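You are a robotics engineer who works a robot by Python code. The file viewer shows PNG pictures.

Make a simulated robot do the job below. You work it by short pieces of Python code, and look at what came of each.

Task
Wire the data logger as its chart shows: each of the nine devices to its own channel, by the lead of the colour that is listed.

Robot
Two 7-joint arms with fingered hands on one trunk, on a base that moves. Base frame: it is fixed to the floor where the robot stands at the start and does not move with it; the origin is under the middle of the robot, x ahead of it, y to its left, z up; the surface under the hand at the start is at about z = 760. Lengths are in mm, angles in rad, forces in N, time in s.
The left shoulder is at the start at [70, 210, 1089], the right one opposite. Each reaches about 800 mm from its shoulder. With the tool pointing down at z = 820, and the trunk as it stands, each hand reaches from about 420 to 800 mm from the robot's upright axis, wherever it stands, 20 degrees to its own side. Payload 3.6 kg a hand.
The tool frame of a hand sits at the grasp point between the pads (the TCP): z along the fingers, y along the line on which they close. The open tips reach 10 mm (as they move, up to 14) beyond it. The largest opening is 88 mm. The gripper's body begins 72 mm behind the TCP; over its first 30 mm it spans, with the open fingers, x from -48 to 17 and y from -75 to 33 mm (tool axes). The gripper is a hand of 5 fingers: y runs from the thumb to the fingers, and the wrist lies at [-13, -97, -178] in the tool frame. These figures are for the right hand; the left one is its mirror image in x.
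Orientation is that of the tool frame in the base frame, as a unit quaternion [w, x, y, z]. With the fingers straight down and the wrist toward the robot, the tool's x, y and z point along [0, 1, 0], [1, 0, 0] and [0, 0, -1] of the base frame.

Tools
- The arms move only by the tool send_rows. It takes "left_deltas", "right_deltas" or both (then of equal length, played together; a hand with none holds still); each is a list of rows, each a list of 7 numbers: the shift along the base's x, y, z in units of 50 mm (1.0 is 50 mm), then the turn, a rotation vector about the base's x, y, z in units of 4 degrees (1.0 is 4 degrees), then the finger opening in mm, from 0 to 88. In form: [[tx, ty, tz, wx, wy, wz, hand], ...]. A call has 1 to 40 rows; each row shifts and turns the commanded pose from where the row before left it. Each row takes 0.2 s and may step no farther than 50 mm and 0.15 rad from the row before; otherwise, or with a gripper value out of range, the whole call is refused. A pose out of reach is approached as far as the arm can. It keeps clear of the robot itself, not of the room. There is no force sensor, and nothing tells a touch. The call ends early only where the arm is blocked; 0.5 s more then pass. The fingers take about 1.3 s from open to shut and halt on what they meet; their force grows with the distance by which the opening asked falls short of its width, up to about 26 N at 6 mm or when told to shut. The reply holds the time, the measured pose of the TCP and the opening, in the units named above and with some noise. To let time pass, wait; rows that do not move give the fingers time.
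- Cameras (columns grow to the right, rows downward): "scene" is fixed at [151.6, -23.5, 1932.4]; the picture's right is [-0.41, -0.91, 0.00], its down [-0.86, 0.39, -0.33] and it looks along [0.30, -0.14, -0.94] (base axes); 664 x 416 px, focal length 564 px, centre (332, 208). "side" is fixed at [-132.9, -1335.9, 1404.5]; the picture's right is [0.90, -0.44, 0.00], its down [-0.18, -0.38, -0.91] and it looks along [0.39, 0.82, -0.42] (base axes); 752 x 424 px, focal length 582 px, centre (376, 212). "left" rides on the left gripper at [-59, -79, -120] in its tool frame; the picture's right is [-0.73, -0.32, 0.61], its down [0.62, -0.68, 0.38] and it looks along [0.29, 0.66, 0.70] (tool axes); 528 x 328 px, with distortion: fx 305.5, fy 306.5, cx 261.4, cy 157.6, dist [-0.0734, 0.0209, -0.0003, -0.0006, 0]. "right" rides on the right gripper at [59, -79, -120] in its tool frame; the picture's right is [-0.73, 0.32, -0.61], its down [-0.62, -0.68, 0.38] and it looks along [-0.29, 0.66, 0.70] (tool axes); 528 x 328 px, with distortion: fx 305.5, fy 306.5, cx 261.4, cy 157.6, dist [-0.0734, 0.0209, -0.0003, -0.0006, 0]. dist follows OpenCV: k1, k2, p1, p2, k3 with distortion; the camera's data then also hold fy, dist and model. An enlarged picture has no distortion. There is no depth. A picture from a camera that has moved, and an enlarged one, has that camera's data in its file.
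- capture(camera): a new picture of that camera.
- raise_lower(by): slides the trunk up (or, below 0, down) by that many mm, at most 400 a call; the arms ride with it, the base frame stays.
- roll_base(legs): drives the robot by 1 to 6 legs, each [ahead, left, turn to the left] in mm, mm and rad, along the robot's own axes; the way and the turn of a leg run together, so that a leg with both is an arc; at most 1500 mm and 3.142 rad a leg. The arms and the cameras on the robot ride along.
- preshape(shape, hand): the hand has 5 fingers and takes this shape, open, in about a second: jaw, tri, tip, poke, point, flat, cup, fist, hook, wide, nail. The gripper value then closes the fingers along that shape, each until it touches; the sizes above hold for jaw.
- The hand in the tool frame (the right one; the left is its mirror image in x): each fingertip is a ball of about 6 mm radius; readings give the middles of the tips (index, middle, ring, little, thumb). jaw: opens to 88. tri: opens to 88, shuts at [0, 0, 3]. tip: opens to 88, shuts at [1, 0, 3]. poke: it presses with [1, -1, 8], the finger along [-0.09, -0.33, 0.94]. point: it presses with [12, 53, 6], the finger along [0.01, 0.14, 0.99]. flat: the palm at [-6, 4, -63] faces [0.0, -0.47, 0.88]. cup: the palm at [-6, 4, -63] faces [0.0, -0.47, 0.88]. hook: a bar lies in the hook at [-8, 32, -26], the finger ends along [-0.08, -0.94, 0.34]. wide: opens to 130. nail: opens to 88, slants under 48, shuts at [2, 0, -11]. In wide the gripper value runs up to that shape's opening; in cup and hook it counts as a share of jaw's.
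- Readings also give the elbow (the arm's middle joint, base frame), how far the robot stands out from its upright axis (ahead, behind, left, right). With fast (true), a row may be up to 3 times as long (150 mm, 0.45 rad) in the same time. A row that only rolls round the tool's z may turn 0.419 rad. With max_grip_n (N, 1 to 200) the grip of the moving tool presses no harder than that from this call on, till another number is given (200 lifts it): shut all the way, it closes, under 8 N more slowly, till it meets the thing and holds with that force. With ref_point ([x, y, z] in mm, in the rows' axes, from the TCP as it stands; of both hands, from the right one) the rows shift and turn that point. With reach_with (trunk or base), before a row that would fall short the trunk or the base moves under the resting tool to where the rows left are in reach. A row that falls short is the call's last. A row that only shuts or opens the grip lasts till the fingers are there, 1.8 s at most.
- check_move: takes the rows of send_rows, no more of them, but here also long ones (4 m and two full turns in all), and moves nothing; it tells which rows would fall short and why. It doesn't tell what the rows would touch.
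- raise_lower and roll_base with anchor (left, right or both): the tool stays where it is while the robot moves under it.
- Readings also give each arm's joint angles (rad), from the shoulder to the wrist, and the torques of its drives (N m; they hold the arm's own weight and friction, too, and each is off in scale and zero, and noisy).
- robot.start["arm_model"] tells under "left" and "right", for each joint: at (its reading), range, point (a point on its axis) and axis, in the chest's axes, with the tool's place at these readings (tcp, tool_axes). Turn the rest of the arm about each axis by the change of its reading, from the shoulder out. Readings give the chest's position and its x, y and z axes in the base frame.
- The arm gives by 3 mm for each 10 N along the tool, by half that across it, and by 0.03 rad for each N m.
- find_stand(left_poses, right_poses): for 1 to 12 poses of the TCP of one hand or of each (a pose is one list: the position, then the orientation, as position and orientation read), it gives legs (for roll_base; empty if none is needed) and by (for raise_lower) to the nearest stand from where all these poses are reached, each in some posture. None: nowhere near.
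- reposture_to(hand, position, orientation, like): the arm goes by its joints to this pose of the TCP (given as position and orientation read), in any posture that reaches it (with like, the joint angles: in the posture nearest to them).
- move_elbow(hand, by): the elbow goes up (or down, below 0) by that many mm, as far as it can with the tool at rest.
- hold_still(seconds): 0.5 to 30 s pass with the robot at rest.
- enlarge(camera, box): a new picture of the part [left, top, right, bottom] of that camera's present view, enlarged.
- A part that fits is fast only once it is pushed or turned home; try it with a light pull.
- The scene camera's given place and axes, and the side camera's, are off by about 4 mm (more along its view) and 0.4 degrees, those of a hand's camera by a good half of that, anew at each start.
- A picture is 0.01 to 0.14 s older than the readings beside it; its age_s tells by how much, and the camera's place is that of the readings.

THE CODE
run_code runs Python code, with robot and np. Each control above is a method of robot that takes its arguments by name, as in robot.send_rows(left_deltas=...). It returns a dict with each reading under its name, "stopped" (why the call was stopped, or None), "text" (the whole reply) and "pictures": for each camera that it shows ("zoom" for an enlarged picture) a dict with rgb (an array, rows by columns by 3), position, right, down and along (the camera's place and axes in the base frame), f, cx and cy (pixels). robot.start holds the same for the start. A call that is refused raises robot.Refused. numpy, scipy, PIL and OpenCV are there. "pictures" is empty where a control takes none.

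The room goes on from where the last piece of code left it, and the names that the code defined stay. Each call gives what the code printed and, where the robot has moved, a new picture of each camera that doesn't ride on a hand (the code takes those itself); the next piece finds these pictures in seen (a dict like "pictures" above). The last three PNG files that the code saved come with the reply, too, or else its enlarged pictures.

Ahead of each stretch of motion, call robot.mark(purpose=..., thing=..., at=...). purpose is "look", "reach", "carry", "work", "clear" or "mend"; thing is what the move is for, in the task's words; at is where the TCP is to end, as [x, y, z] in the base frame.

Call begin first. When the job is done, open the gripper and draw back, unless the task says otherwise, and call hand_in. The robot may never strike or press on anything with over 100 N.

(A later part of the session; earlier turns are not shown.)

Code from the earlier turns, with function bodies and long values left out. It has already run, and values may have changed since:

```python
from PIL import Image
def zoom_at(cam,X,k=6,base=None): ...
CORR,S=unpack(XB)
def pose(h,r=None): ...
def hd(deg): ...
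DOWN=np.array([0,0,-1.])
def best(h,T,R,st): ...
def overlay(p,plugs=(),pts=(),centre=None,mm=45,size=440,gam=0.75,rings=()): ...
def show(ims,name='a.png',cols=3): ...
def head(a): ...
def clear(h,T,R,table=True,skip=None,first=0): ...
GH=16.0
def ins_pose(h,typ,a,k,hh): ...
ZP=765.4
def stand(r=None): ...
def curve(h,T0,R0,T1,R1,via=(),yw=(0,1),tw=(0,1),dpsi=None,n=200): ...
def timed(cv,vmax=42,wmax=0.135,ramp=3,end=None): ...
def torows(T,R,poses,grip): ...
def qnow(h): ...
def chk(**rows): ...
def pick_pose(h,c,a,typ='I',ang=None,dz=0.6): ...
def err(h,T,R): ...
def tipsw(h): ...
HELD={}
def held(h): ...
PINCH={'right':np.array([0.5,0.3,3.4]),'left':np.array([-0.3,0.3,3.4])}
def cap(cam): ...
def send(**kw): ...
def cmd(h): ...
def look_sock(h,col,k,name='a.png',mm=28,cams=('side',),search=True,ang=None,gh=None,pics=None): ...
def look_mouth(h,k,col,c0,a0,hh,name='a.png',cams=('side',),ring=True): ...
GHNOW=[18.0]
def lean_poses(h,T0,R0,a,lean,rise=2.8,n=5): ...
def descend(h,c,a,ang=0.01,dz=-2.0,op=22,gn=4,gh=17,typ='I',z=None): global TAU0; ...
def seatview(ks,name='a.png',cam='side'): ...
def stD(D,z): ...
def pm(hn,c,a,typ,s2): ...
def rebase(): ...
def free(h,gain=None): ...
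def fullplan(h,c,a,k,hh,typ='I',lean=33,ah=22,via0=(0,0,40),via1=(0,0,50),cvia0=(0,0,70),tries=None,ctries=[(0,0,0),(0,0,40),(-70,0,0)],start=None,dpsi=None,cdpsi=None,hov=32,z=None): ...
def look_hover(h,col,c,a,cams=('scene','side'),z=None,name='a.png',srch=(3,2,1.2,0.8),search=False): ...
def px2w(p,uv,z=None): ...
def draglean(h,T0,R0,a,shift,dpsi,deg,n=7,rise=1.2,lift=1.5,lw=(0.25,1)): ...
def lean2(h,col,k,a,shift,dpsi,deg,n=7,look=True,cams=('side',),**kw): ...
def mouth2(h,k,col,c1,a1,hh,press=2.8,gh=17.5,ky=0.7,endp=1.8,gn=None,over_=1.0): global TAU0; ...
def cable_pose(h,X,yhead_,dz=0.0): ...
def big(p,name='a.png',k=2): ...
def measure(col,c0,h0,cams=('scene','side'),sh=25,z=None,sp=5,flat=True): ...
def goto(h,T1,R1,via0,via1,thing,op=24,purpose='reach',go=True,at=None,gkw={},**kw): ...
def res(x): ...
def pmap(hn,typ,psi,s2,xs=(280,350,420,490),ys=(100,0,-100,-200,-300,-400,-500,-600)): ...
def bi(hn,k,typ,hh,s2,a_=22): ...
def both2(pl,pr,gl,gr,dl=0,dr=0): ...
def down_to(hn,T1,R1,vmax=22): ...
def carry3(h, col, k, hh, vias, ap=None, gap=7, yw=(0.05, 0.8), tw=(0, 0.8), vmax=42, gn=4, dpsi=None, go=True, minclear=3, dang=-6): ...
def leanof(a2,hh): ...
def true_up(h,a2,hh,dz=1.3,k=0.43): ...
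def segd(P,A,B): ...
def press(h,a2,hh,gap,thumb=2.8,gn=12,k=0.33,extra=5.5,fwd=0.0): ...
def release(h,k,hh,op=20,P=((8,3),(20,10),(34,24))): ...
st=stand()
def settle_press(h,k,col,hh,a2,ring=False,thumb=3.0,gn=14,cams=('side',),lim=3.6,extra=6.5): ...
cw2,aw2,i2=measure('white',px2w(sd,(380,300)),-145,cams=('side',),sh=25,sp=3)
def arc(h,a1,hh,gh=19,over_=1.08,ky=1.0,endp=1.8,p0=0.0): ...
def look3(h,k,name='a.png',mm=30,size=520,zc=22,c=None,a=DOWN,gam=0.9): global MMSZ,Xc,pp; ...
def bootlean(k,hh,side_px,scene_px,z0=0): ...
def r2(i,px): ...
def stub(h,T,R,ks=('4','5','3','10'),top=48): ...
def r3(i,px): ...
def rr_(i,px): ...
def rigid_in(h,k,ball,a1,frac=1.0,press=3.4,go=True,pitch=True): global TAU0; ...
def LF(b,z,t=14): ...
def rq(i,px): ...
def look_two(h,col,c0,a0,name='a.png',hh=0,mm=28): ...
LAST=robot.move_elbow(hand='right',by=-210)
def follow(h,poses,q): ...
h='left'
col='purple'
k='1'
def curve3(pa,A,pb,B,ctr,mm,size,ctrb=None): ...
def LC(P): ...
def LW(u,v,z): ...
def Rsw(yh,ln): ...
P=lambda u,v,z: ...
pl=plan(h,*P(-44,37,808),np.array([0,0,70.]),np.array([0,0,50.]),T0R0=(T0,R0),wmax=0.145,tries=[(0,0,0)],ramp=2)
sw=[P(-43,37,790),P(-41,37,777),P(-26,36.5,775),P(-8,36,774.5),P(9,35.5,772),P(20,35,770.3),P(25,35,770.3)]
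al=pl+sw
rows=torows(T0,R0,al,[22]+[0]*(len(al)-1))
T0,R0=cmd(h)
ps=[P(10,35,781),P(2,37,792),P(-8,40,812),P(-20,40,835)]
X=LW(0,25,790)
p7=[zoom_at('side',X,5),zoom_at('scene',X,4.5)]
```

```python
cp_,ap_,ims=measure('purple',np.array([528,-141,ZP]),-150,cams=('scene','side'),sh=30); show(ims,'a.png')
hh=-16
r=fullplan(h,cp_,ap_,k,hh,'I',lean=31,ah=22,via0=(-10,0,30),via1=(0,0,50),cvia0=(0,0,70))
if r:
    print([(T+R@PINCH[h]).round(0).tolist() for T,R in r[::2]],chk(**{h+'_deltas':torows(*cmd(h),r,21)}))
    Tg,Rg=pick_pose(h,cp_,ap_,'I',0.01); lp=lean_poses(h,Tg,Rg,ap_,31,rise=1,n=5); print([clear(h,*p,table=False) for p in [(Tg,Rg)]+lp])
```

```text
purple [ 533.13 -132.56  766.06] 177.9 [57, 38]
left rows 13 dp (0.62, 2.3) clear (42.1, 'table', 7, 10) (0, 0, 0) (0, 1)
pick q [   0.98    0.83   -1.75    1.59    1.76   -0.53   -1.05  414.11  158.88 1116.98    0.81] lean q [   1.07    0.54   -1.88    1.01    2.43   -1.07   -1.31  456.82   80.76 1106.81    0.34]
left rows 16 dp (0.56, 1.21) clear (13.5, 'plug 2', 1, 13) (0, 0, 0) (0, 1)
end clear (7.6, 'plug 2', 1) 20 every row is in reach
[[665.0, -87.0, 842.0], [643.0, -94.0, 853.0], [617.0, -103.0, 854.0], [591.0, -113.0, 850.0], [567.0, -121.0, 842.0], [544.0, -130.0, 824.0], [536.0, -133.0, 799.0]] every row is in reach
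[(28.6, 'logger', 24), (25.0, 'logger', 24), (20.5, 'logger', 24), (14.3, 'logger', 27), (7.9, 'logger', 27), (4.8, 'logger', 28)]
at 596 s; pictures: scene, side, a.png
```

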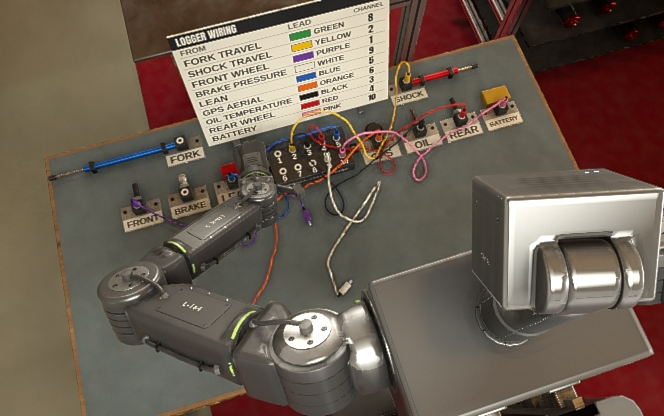

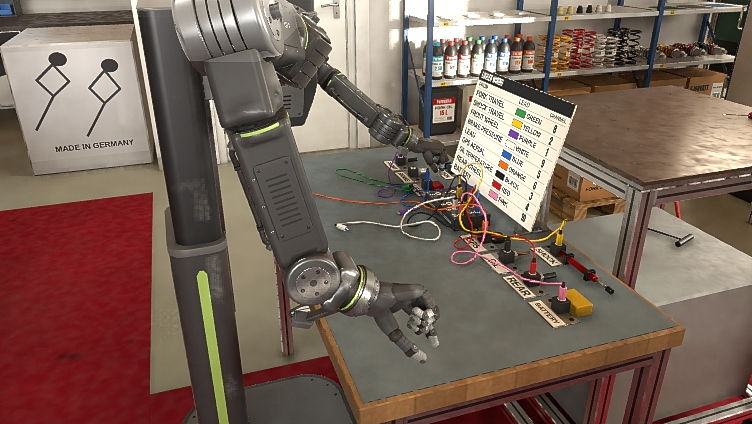

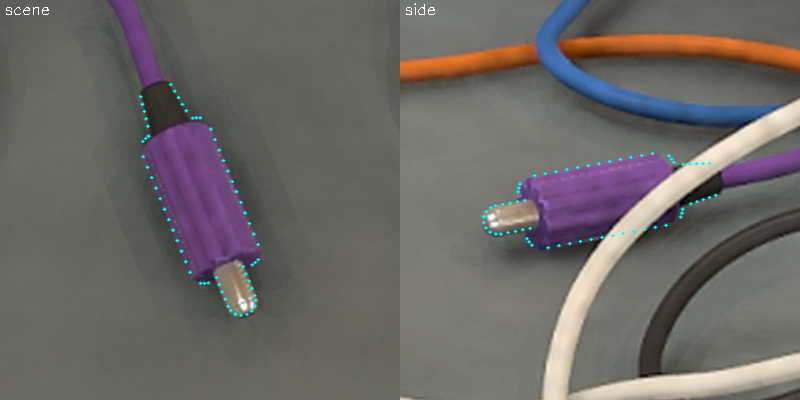

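```python
Tg,Rg=pick_pose(h,cp_,ap_,'I',0.01)
robot.mark(purpose='reach',thing='purple plug',at=Tg.round(0).tolist())
send(**{h+'_deltas':torows(*cmd(h),r,21)}); err(h,*r[-1]); free(h)
ch,ah,cw,aw=look_hover(h,col,np.r_[cp_[:2],ZP],ap_,cams=('side',),search=False)
```

```text
left t=600.0 pos err [-0.44 -1.62  0.51] rot err deg [-0.11  0.34  0.29] open 19.7 q [ 1.56  0.61 -2.56  1.69  0.02  0.19  1.11] m=0.00 chest z 1252.3
reading - commanded [-0.44 -1.62  0.51] [-0.11  0.34  0.29]
hand [ 532.96 -133.25  766.48] 177.1 [46] moved [-0.18 -0.69 -0.  ]
fixed [ 532.23 -133.43  766.47] -174.8 [47]
at 600 s; pictures: scene, side, a.png
```

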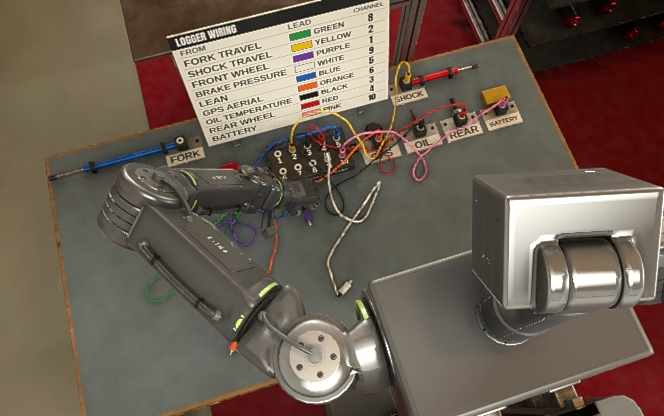

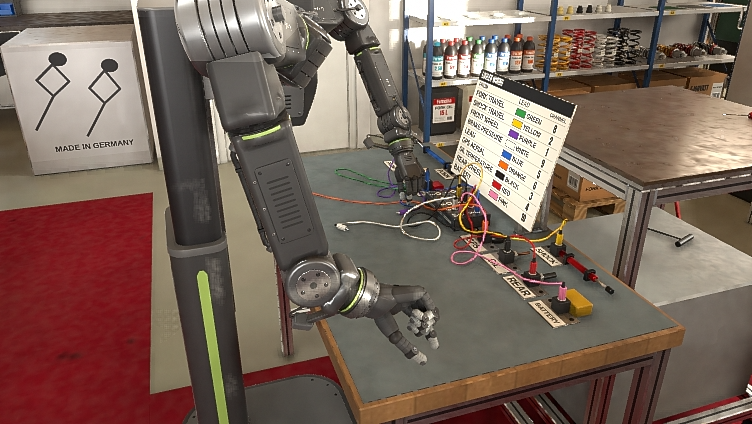

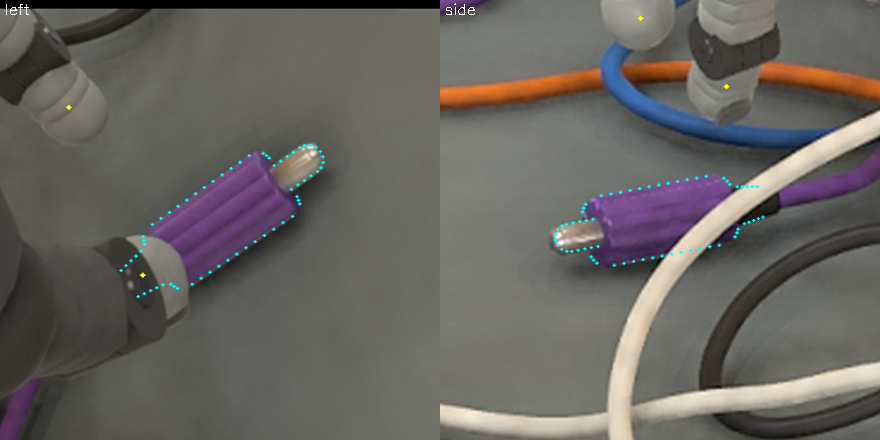

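```python
c=ch*0.7+cw*0.3; a=hd(177.8); Tg,Rg=pick_pose(h,c,a,'I',0.01,dz=-2.2); Tg=Tg-a*(18.5-GH); T0,R0=cmd(h)
pre=timed(curve(h,T0,R0,Tg,Rg,via=[Tg+[0,0,16]],yw=(0,0.7)),vmax=16,ramp=1.6,end=3)
for shift,dpsi in (((-10,0),0),((-12,-4),15),((-12,-6),30)):
    lp=draglean(h,Tg,Rg,a,shift,dpsi,31,n=6,rise=0.6,lift=0.2,lw=(0.1,1)); q,mm,_=follow(h,pre+lp,qnow(h))
    Tv,Rv=ins_pose(h,'I',21,k,hh); cr=timed(curve(h,*lp[-1],Tv+[0,0,16],Rv,via=[lp[-1][0]+[0,0,80],Tv+[-40,10,60]],yw=(0.05,0.8),tw=(0,0.8)),vmax=42,wmax=0.145,ramp=2.5)
    print(shift,dpsi,q.round(2),round(mm,2),clear(h,*lp[-1],table=False),chk(**{h+'_deltas':torows(T0,R0,pre+lp+cr,21)}))
```

```text
(-10, 0) 0 [ 1.35  0.33 -2.65  1.05  0.14  0.95  1.43] -0.08 (7.3, 'logger', 28) every row is in reach
(-12, -4) 15 [ 1.37  0.45 -2.6   1.22  0.24  0.73  1.46] -0.03 (7.2, 'logger', 28) every row is in reach
(-12, -6) 30 [ 1.35  0.58 -2.5   1.38  0.32  0.5   1.46] 0.0 (9.7, 'logger', 28) every row is in reach
at 600 s; pictures: scene, side
```

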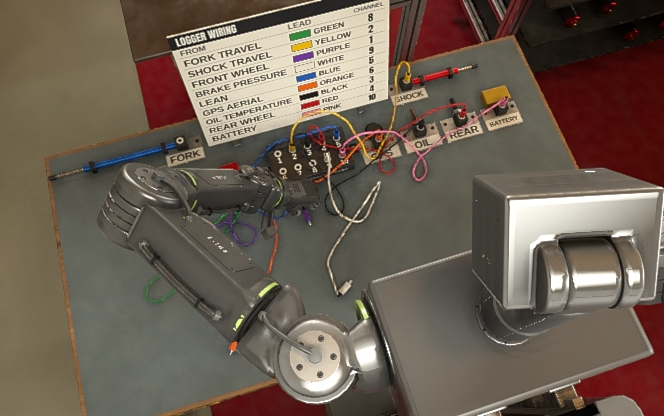

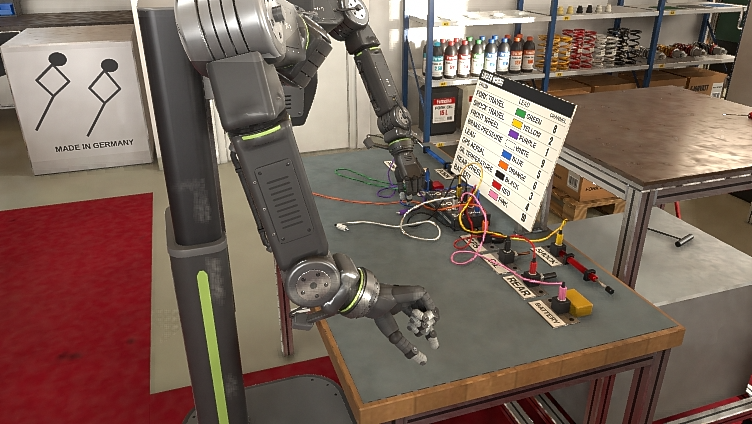

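```python
descend(h,c,a,op=21,gh=18.5,typ='I',dz=-2.2)
o=lean2(h,col,k,a,(-11,0),0,31,n=6,rise=0.6,lift=0.2,lw=(0.1,1),look=False)
c0,a0=held(h); c2,a2,ct,at=look_two(h,col,c0,a0,hh=0); print('pitch',np.degrees(np.arcsin(a2[2])),'head',head(a2),[t.round(1) for t in tipsw(h)])
```

```text
left t=602.2 pos err [ 1.05 -2.17  4.51] rot err deg [-0.58 -0.11 -0.21] open 0.0 q [ 1.42  0.6  -2.48  1.57 -0.06  0.22  1.12] m=0.09 chest z 1253.9
F [  0.27  -0.01 -12.98] [-0.4, 11.6, 5.1] [-0.5, -9.6, 3.2]
left t=604.1 pos err [1.85 1.09 3.35] rot err deg [-0.07 -0.27 -0.16] open 0.8 q [ 1.26  0.44 -2.35  1.04 -0.22  0.95  1.6 ] m=0.21 chest z 1254.6
F [ -4.32   1.63 -11.19] [-0.8, 9.6, 4.6] [0.4, -11.2, 2.5]
[ 522.59 -131.28  768.62] [-0.98  0.07  0.21] [55.89 -4.2 ] [42, 22]
in hand: outward 0.0, pinch above front 19.6, angle 18.7, tips apart 20.9, reading error [-0.12 -0.44 -0.77]
skew -1.9
pitch 12.004504371693534 head 175.70070966419127 [array([ 527.7, -141.7,  767.5]), array([ 530.6, -121. ,  768.6])]
at 604 s; pictures: scene, side, a.png
```

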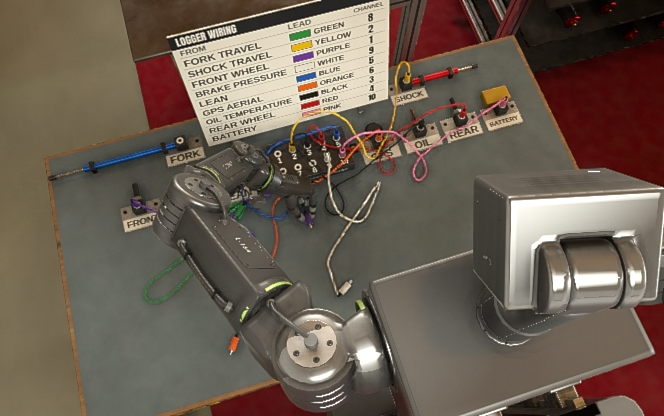

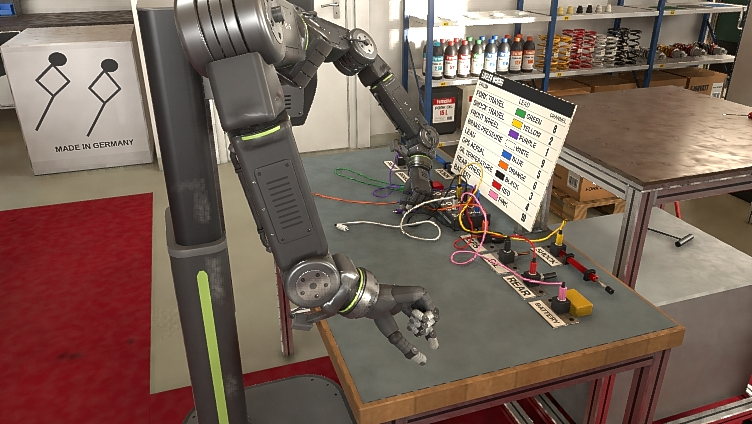

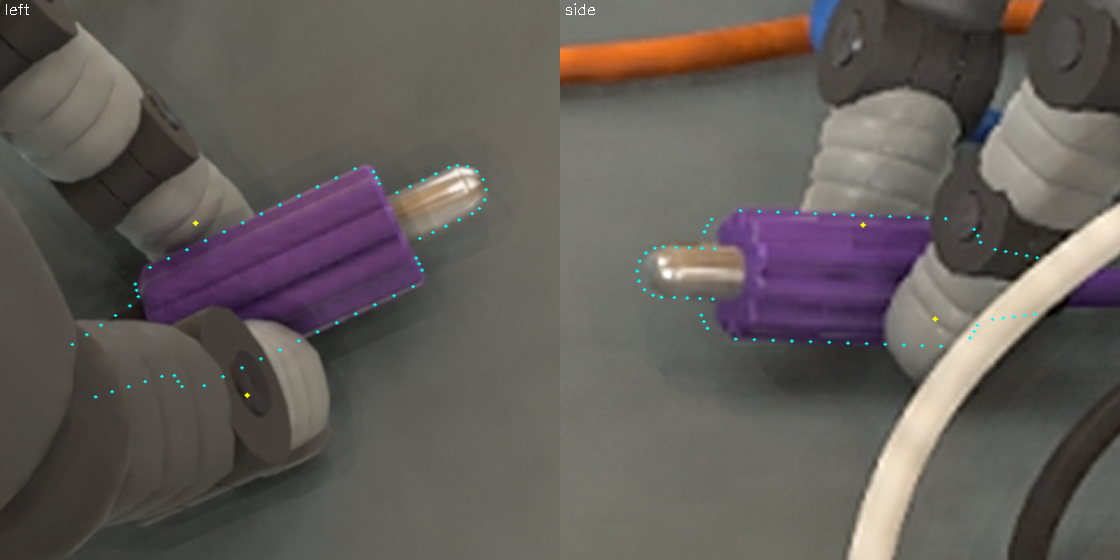

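```python
HELD[h]=(ct,at); hh=-17
ok=carry3(h,col,k,hh,lambda T0,Tv:[T0+[-10,0,95],Tv+[-50,15,70],Tv+[-16,5,12]],ap=19,dang=-7,gap=6,yw=(0.1,0.85),tw=(0.04,0.85),gn=5)
if ok: c1,a1=look_sock(h,col,k,mm=28,search=True,cams=('side','scene'))
```

```text
16 (8.1, 'plug 2', 1, 13) every row is in reach
left t=608.6 pos err [-0.98  0.05 -1.2 ] rot err deg [-0.19  0.05  0.04] open 0.0 q [ 0.21  0.58 -0.56  1.38 -1.01  0.49  0.13] m=0.92 chest z 1254.3
reading - commanded [-0.98  0.05 -1.2 ] [-0.19  0.05  0.04]
in hand: outward -0.8, pinch above front 18.4, angle 9.9, tips apart 18.6, reading error [ 0.73 -0.79  0.07]
search [10.1 -0.8 19.4  0.2  0.1] ring (array([0.98, 4.22]), 0.55) [22, 31] tip - socket [-1.56  0.15  5.65] tilt 9.2 [-0.14  0.08 -0.99] skew -2.0
at 609 s; pictures: scene, side, a.png
```

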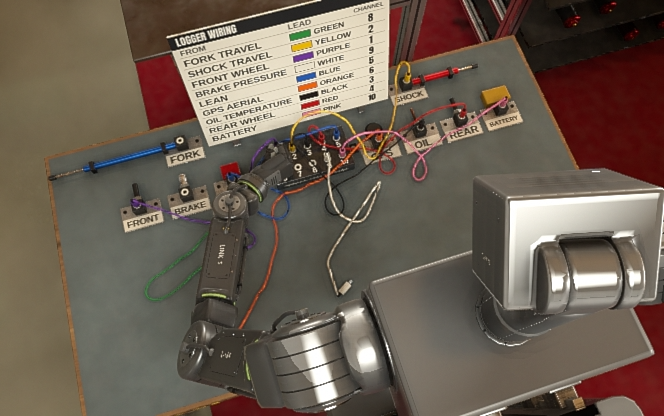

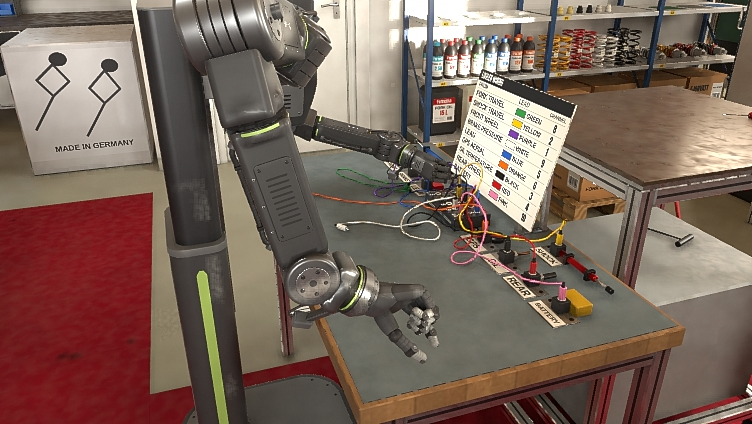

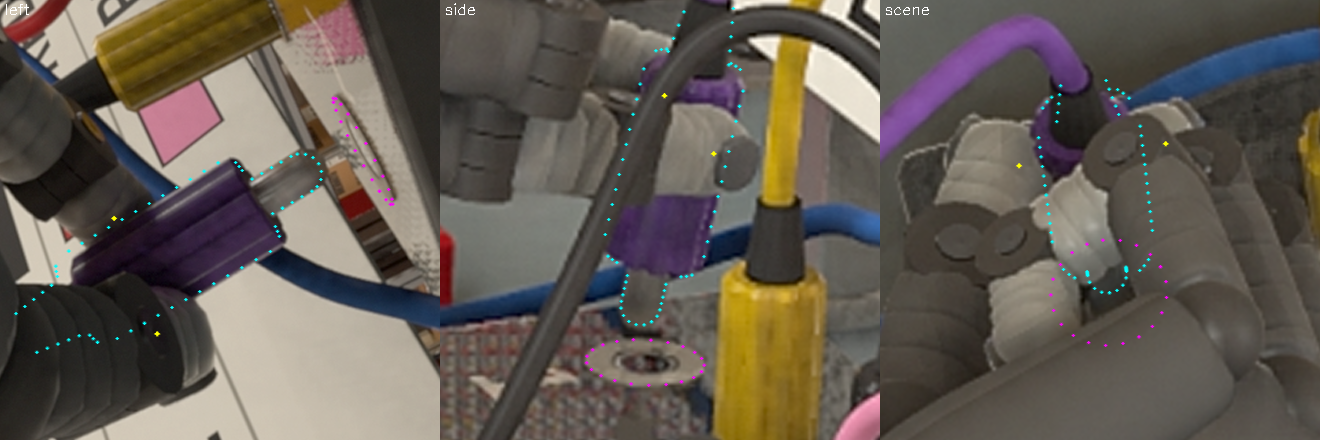

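```python
a1b=a1+np.array([0,-0.02,0]); a1b/=np.linalg.norm(a1b); c1b=c1+a1*19.9+[0.2,0.3,0]-a1b*19.9
mouth2(h,k,col,c1b,a1b,hh,press=4.0,gh=18.6,ky=1.0,over_=1.05,endp=1.0); print(pose(h)[0]-cmd(h)[0])
GHNOW[0]=18.6; c2,a2=look_mouth(h,k,col,S[k]+[0,0,19.5],DOWN,hh,ring=False,cams=('side','scene'))
```

```text
moved [ -2.79   1.23 -10.32] F [-1.68  1.55 -3.19] [-1.3, 9.5, 5.0] [-0.7, -9.7, 3.1]
[-0.05  0.31  1.72]
 [24, 28] gap 7.6 tip off (d,left) 0.3 1.0 lean (d,left) deg [ 2.4 -2.5]
in hand: outward 1.0, pinch above front 17.3, angle 16.5, tips apart 19.3, reading error [-0.15  0.16 -0.02]
at 610 s; pictures: scene, side, a.png
```

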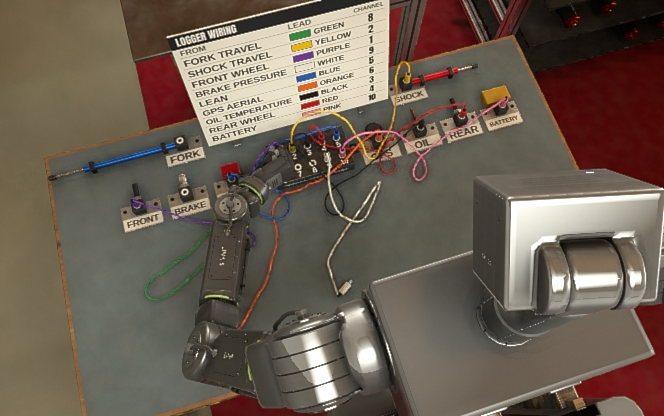

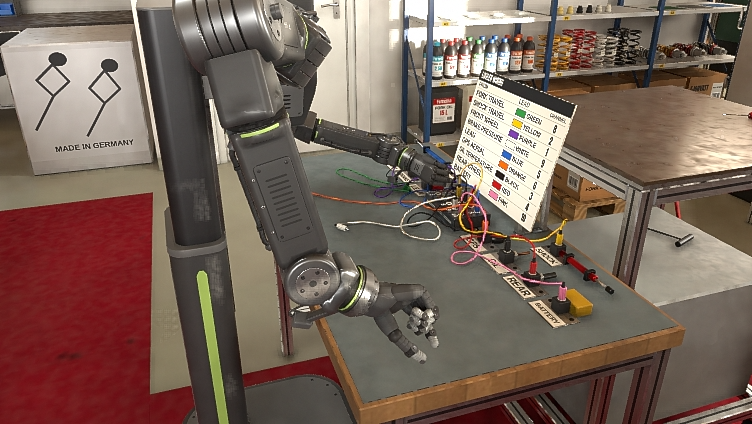

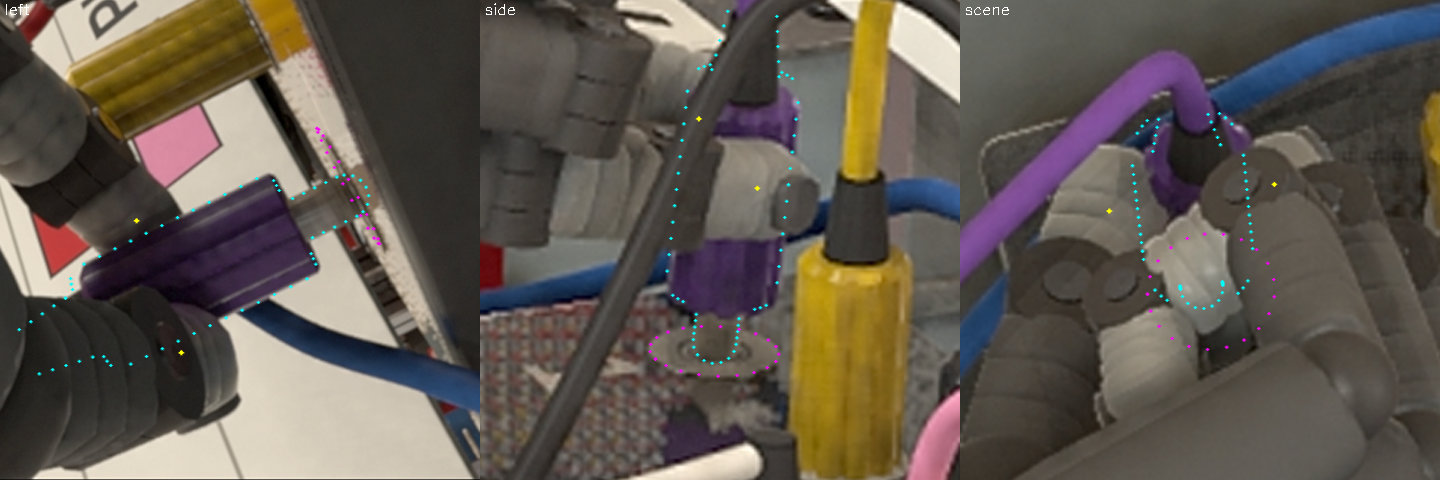

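```python
press(h,a2,hh,7.3,thumb=3.2,gn=14,k=0.4,extra=6.0,fwd=0.5); print([t-S[k] for t in tipsw(h)],clear(h,*pose(h)))
look3(h,k,c=S[k]+[0,0,13],zc=18)
```

```text
F [ -2.95   2.89 -18.27] [0.0, 11.4, 4.9] [1.6, -7.3, 2.3] reading - commanded [-1.75 -1.03  4.42]
[array([-2.76, -8.8 , 15.12]), array([ 0.86,  9.66, 17.37])] (8.6, 'logger', 0)
at 612 s; pictures: scene, side, a.png
```

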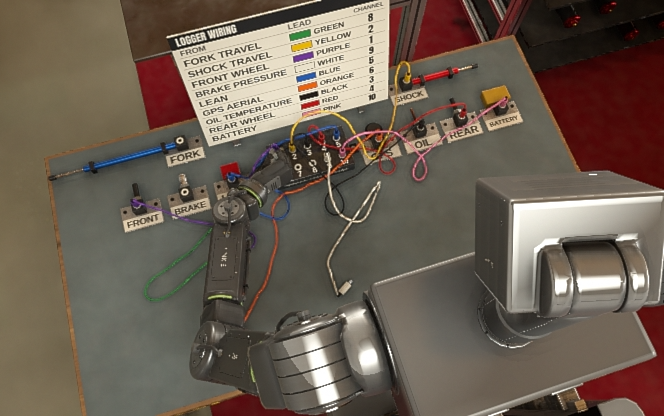

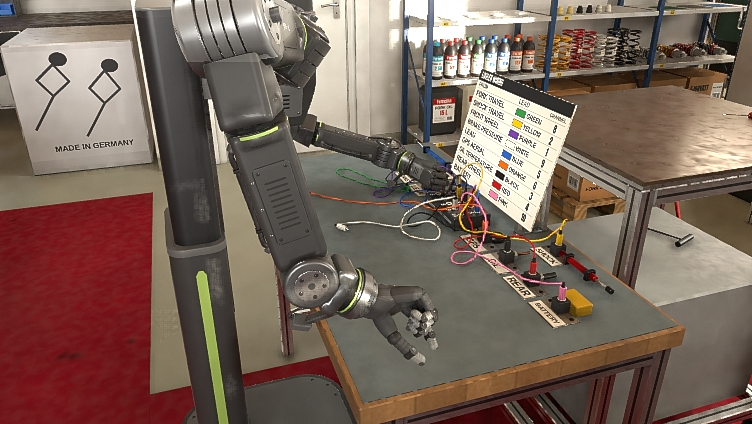

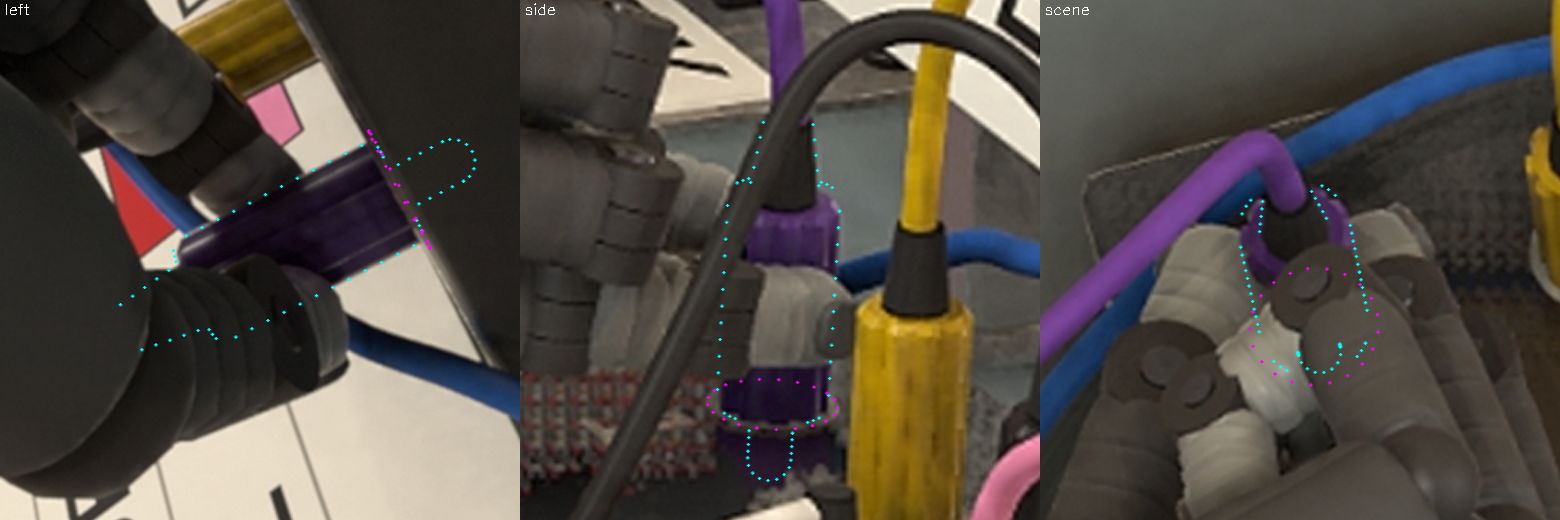

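```python
release(h,k,hh,op=20,P=((8,4),(20,16),(36,40),(50,70)))
seatview(['1','2','9','3'],'a.png')
X=np.array([600,30,775.]); p7=[zoom_at('side',X,5.5),zoom_at('scene',X,3.6)]; show([overlay(p,[],centre=X,mm=110,size=760,gam=0.7) for p in p7],'b.png'); big(cap('left'),'c.png',2)
```

```text
[9.0, 9.0, 13.0, 24.1, 43.5, 70.0]
reading - commanded [-0.08 -0.82  0.6 ] [ 0.25 -0.12  0.05]
at 613 s; pictures: scene, side, a.png, b.png, c.png
```

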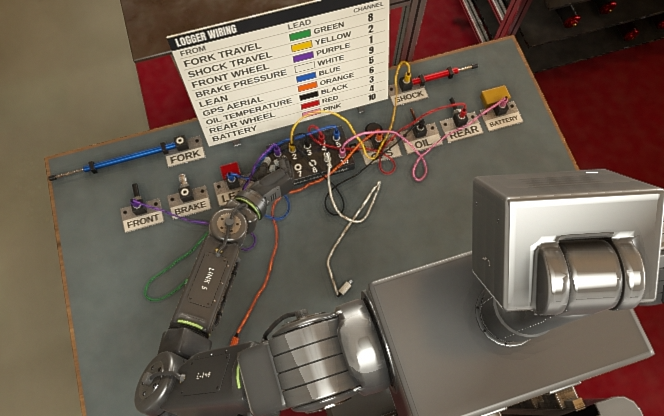

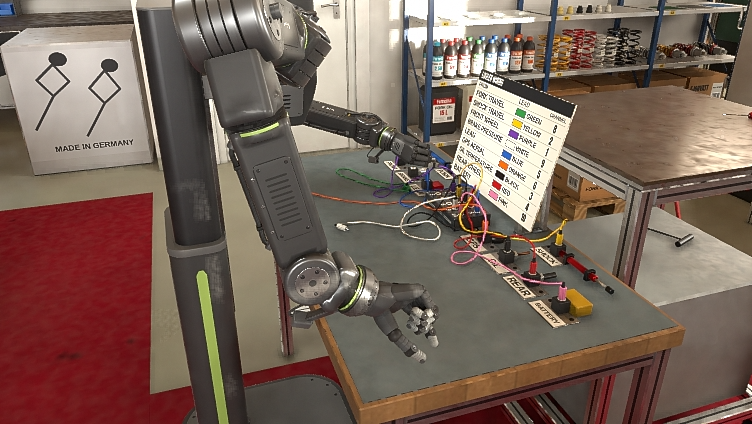

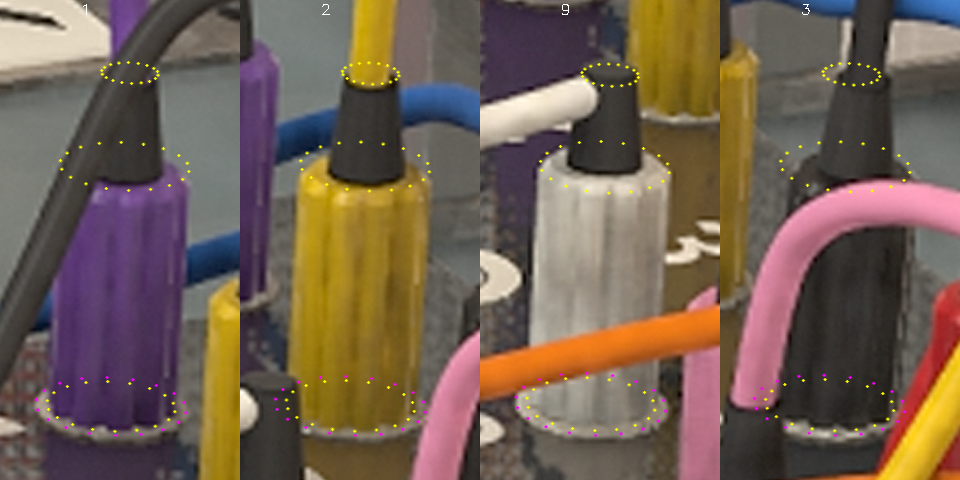

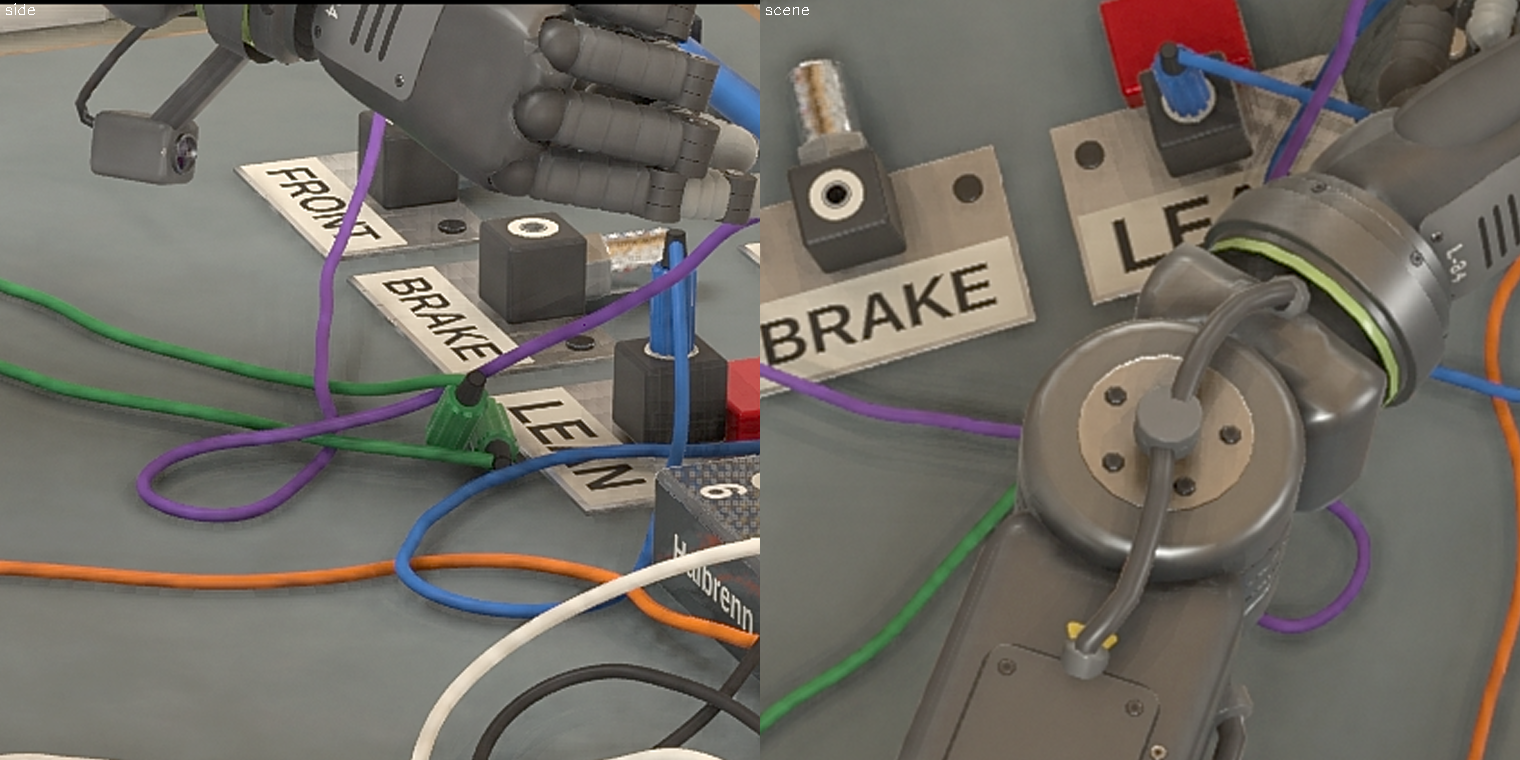

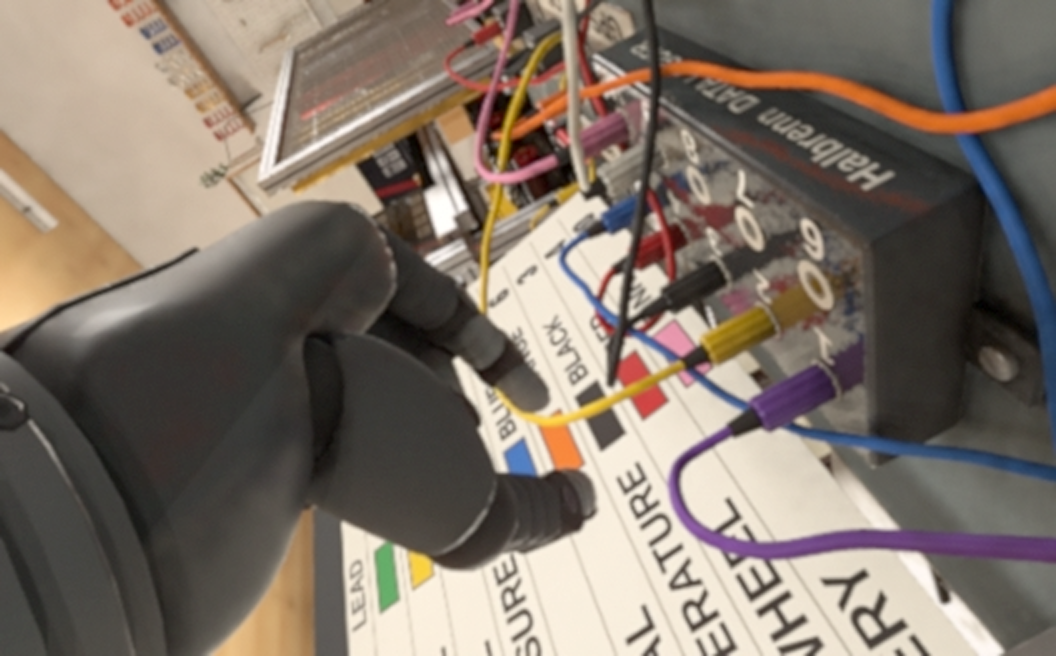

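```python
X=np.array([600,12,772.]); p8=zoom_at('side',X,12); Image.fromarray(overlay(p8,[],centre=X,mm=42,size=900,gam=0.65)[130:770]).save('a.png')
print(st,stand())
for D,z in ((stand()[1]+40,1254),(-100,1240),(0,1227),(0,1200),(80,1200)):
    s2=stD(D,z); print(round(D),z,np.round(s2,0))
    for kk,hs in (('fork',(-15,0,10,25)),('brake',(0,15,30)),('8',(-40,-30,-20)),('6',(-30,-15,0))):
        print('   ',kk,[(hh_,round(float(bi(h,kk,'I',hh_,s2)),2),round(clear(h,*ins_pose(h,'I',22,kk,hh_))[0])) for hh_ in hs])
```

```text
(np.float64(113.9), np.float64(-225.6), np.float64(-0.11334057567649664), np.float64(1253.5)) (np.float64(113.5), np.float64(-226.5), np.float64(-0.11343981691434707), np.float64(1253.8))
-186 1254 [  91. -411.   -0. 1254.]
    fork [(-15, -1.0, -9), (0, -1.0, 9), (10, -1.0, 9), (25, -1.0, -4)]
    brake [(0, -1.0, 9), (15, 0.27, 9), (30, 0.82, 9)]
    8 [(-40, 0.29, 9), (-30, 0.53, 9), (-20, 0.76, 9)]
    6 [(-30, 0.28, 9), (-15, 0.65, 9), (0, 0.99, 9)]
-100 1240 [ 101. -325.   -0. 1240.]
    fork [(-15, -1.0, -9), (0, -1.0, 9), (10, -1.0, 9), (25, 0.57, -4)]
    brake [(0, 0.54, 9), (15, 0.94, 9), (30, 1.17, 9)]
    8 [(-40, 0.6, 9), (-30, 0.82, 9), (-20, 1.02, 9)]
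    6 [(-30, 0.62, 9), (-15, 0.95, 9), (0, 0.91, 9)]
0 1227 [ 114. -226.   -0. 1227.]
    fork [(-15, -1.0, -9), (0, 0.64, 9), (10, 0.86, 9), (25, 1.03, -4)]
    brake [(0, 0.94, 9), (15, 1.03, 9), (30, 0.93, 9)]
    8 [(-40, 0.88, 9), (-30, 0.99, 9), (-20, 0.89, 9)]
    6 [(-30, 0.93, 9), (-15, 0.88, 9), (0, 0.77, 9)]
0 1200 [ 114. -226.   -0. 1200.]
    fork [(-15, -1.0, -9), (0, 0.82, 9), (10, 1.0, 9), (25, 1.15, -4)]
    brake [(0, 0.99, 9), (15, 0.93, 9), (30, 0.83, 9)]
    8 [(-40, 0.93, 9), (-30, 0.89, 9), (-20, 0.79, 9)]
    6 [(-30, 0.94, 9), (-15, 0.78, 9), (0, 0.68, 9)]
80 1200 [ 124. -146.   -0. 1200.]
    fork [(-15, 0.69, -9), (0, 1.06, 9), (10, 1.18, 9), (25, 1.08, -4)]
    brake [(0, 0.91, 9), (15, 0.79, 9), (30, 0.73, 9)]
    8 [(-40, 0.99, 9), (-30, 0.89, 9), (-20, 0.81, 9)]
    6 [(-30, 0.88, 9), (-15, 0.75, 9), (0, 0.69, 9)]
at 613 s; pictures: a.png
```

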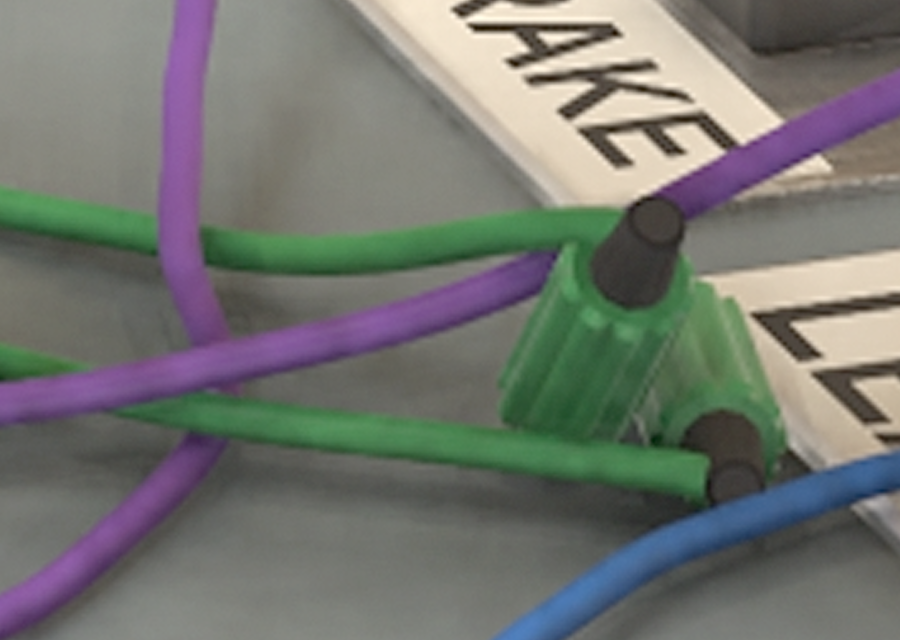

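```python
cwh,awh,i1=measure('white',np.array([385,-150,ZP]),-60,cams=('scene','side'),sh=40,sp=8)
p9=zoom_at('scene',np.array([340,110,ZP]),5); print(px2w(seen['scene'],[233,346],ZP))
cor,aor,i2=measure('orange',px2w(seen['scene'],[233,346],ZP),140,cams=('scene',),sh=40,sp=8)
show(i1+i2,'a.png')
for D,z in ((0,1227),(80,1227),(80,1200),(160,1227),(160,1200)):
    s2=stD(D,z); print(D,z,'fork',[round(float(bi(h,'fork','I',hh_,s2)),2) for hh_ in (0,10)],'8',round(float(bi(h,'8','I',-22,s2)),2),'6',round(float(bi(h,'6','I',-15,s2)),2),'white',round(float(pm(h,cwh,awh,'I',s2)),2),'orange I/L',[round(float(pm(h,cor,aor,t_,s2)),2) for t_ in 'IL'],round(float(best(h,*pick_pose(h,cor,aor,'I',0.01),s2)),2))
    print('    green vertical pick I',[(ps,round(float(best(h,*pick_pose(h,np.array([605,10,ZP]),hd(ps),'I',0.01),s2)),2)) for ps in (30,60,90,120,150,180)],'L',[(ps,round(float(pm(h,np.array([605,10,ZP]),hd(ps),'L',s2)),2)) for ps in (30,60,90,120,150)])
```

```text
white [ 353.75 -142.63  766.15] -64.8 [55, 44]
Traceback (most recent call last):
  File "code397", line 2, in <module>
    p9=zoom_at('scene',np.array([340,110,ZP]),5); print(px2w(seen['scene'],[233,346],ZP))
                                                        ~~~~^^^^^^^^^^^^^^^^^^^^^^^^^^^^
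  File "code182", line 1, in px2w
    def px2w(p,uv,z=None): return onz(corr(p),np.array(uv,float),ZP if z is None else z)
                                      ~~~~^^^
  File "code39", line 4, in corr
    q=_corr0(p,c)
  File "code7", line 10, in corr
    if c is None: c=CORR[p['cam']]
                         ~^^^^^^^
KeyError: 'cam'
at 613 s; pictures: 2036_zoom.png, 2037_zoom.png, 2038_zoom.png
```

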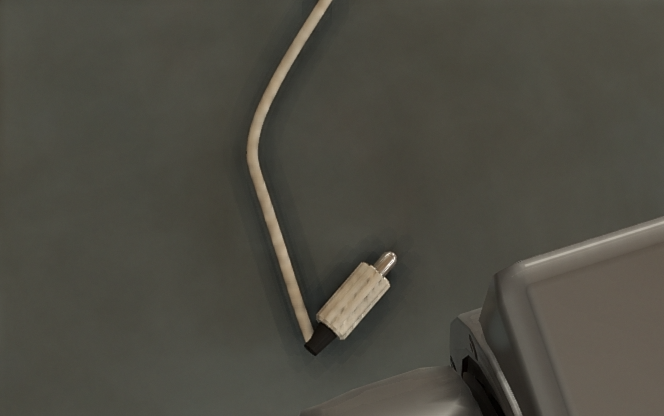

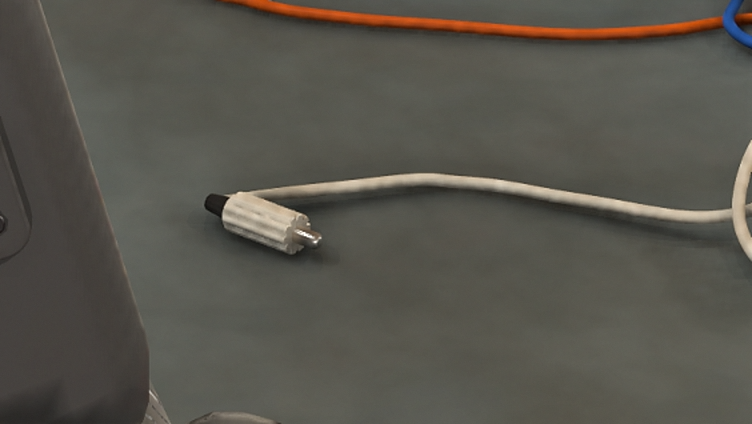

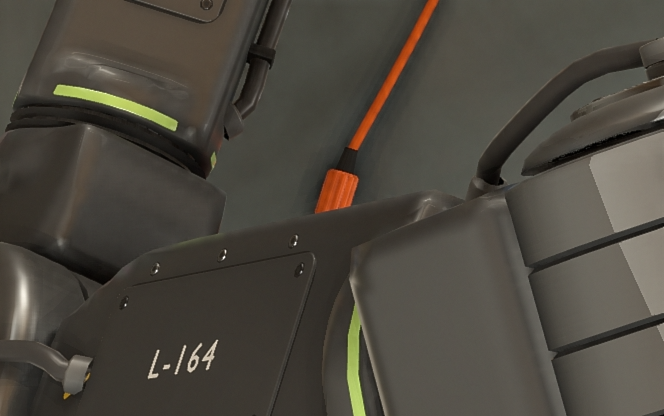

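```python
cor=px2w(p9,[335,197],ZP); aor=px2w(p9,[330,214],ZP)-px2w(p9,[351,150],ZP); aor/=np.linalg.norm(aor); print(cor,head(aor)); cwh[2]=ZP
for D,z in ((0,1227),(80,1227),(80,1200),(160,1227),(160,1200)):
    s2=stD(D,z); print(D,z,'fork',[round(float(bi(h,'fork','I',hh_,s2)),2) for hh_ in (0,10)],'8',round(float(bi(h,'8','I',-22,s2)),2),'6',round(float(bi(h,'6','I',-15,s2)),2),'white',round(float(pm(h,cwh,awh,'I',s2)),2),'orange I/L',[round(float(pm(h,cor,aor,t_,s2)),2) for t_ in 'IL'],round(float(best(h,*pick_pose(h,cor,aor,'I',0.01),s2)),2))
    print('    green vertical pick I',[(ps,round(float(best(h,*pick_pose(h,np.array([605,10,ZP]),hd(ps),'I',0.01),s2)),2)) for ps in (30,60,90,120,150,180)],'L',[(ps,round(float(pm(h,np.array([605,10,ZP]),hd(ps),'L',s2)),2)) for ps in (30,60,90,120,150)])
```

```text
[343.8  107.88 766.49] 140.51140410177715
0 1227 fork [0.64, 0.86] 8 0.91 6 0.88 white 0.28 orange I/L [0.26, 0.08] 0.52
    green vertical pick I [(30, 0.09), (60, 0.12), (90, 0.04), (120, 0.13), (150, 0.35), (180, 0.64)] L [(30, 0.68), (60, 0.51), (90, 0.31), (120, 0.1), (150, 0.02)]
80 1227 fork [0.93, 1.06] 8 0.92 6 0.85 white 0.2 orange I/L [0.33, 0.01] 0.47
    green vertical pick I [(30, 0.08), (60, 0.05), (90, 0.07), (120, 0.22), (150, 0.45), (180, 0.74)] L [(30, 0.62), (60, 0.45), (90, 0.23), (120, 0.03), (150, -1.0)]
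80 1200 fork [1.06, 1.18] 8 0.82 6 0.75 white 0.12 orange I/L [0.28, -1.0] 0.39
    green vertical pick I [(30, 0.08), (60, 0.04), (90, 0.07), (120, 0.21), (150, 0.45), (180, 0.73)] L [(30, 0.54), (60, 0.35), (90, 0.19), (120, 0.03), (150, -1.0)]
160 1227 fork [1.07, 1.05] 8 0.83 6 0.89 white 0.08 orange I/L [0.37, -1.0] 0.37
    green vertical pick I [(30, 0.06), (60, 0.03), (90, 0.08), (120, 0.26), (150, 0.54), (180, 0.79)] L [(30, 0.56), (60, 0.38), (90, 0.14), (120, 0.02), (150, -1.0)]
160 1200 fork [1.12, 1.1] 8 0.87 6 0.79 white 0.03 orange I/L [0.29, -1.0] 0.29
    green vertical pick I [(30, 0.04), (60, 0.04), (90, 0.09), (120, 0.27), (150, 0.53), (180, 0.78)] L [(30, 0.49), (60, 0.28), (90, 0.11), (120, 0.01), (150, -1.0)]
at 613 s; pictures: none, as the robot has not moved
```

```python
robot.mark(purpose='reach',thing='green plug',at=[605,10,770])
LAST=robot.raise_lower(by=-27); rebase(); print(stand(),pose('left')[0],pose('right')[0],cmd('left')[0])
col='green'; k='fork'
Th,Rh=pick_pose(h,np.array([606,32,ZP]),hd(-150),'I',0.01); Th=Th+[0,0,70]
ok=goto(h,Th,Rh,(-25,20,40),(-10,0,40),'green plug',op=21,at=[605,10,770],wmax=0.145,tries=[(0,0,0)]); free(h)
X=np.array([603,10,772.]); pg=[zoom_at(h,X,3.2),zoom_at('side',X,10),zoom_at('scene',X,8)]; Xg=X
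show([overlay(p,[],centre=X,mm=40,size=640,gam=0.65) for p in (pg[0],pg[2])],'a.png'); Image.fromarray(overlay(pg[1],[],centre=X,mm=40,size=640,gam=0.65)).save('b.png')
```

```text
(np.float64(111.8), np.float64(-226.8), np.float64(-0.11334049608709616), np.float64(1228.6)) [ 632.8 -112.1  854.4] [ 204.  -794.9  881.7] [ 632.8 -112.1  854.4]
left rows 14 dp (0.46, 2.13) clear (60.7, 'plug lean', 2, 11) (0, 0, 0) (0, 1)
every row is in reach
left t=617.7 pos err [-0.31 -0.61 -1.49] rot err deg [-0.05  0.21 -0.09] open 20.3 q [ 1.5   1.2  -2.16  1.67  2.15 -0.4  -0.98] m=0.40 chest z 1220.8
reading - commanded [-0.31 -0.61 -1.49] [-0.05  0.21 -0.09]
at 618 s; pictures: scene, side, a.png, b.png
```

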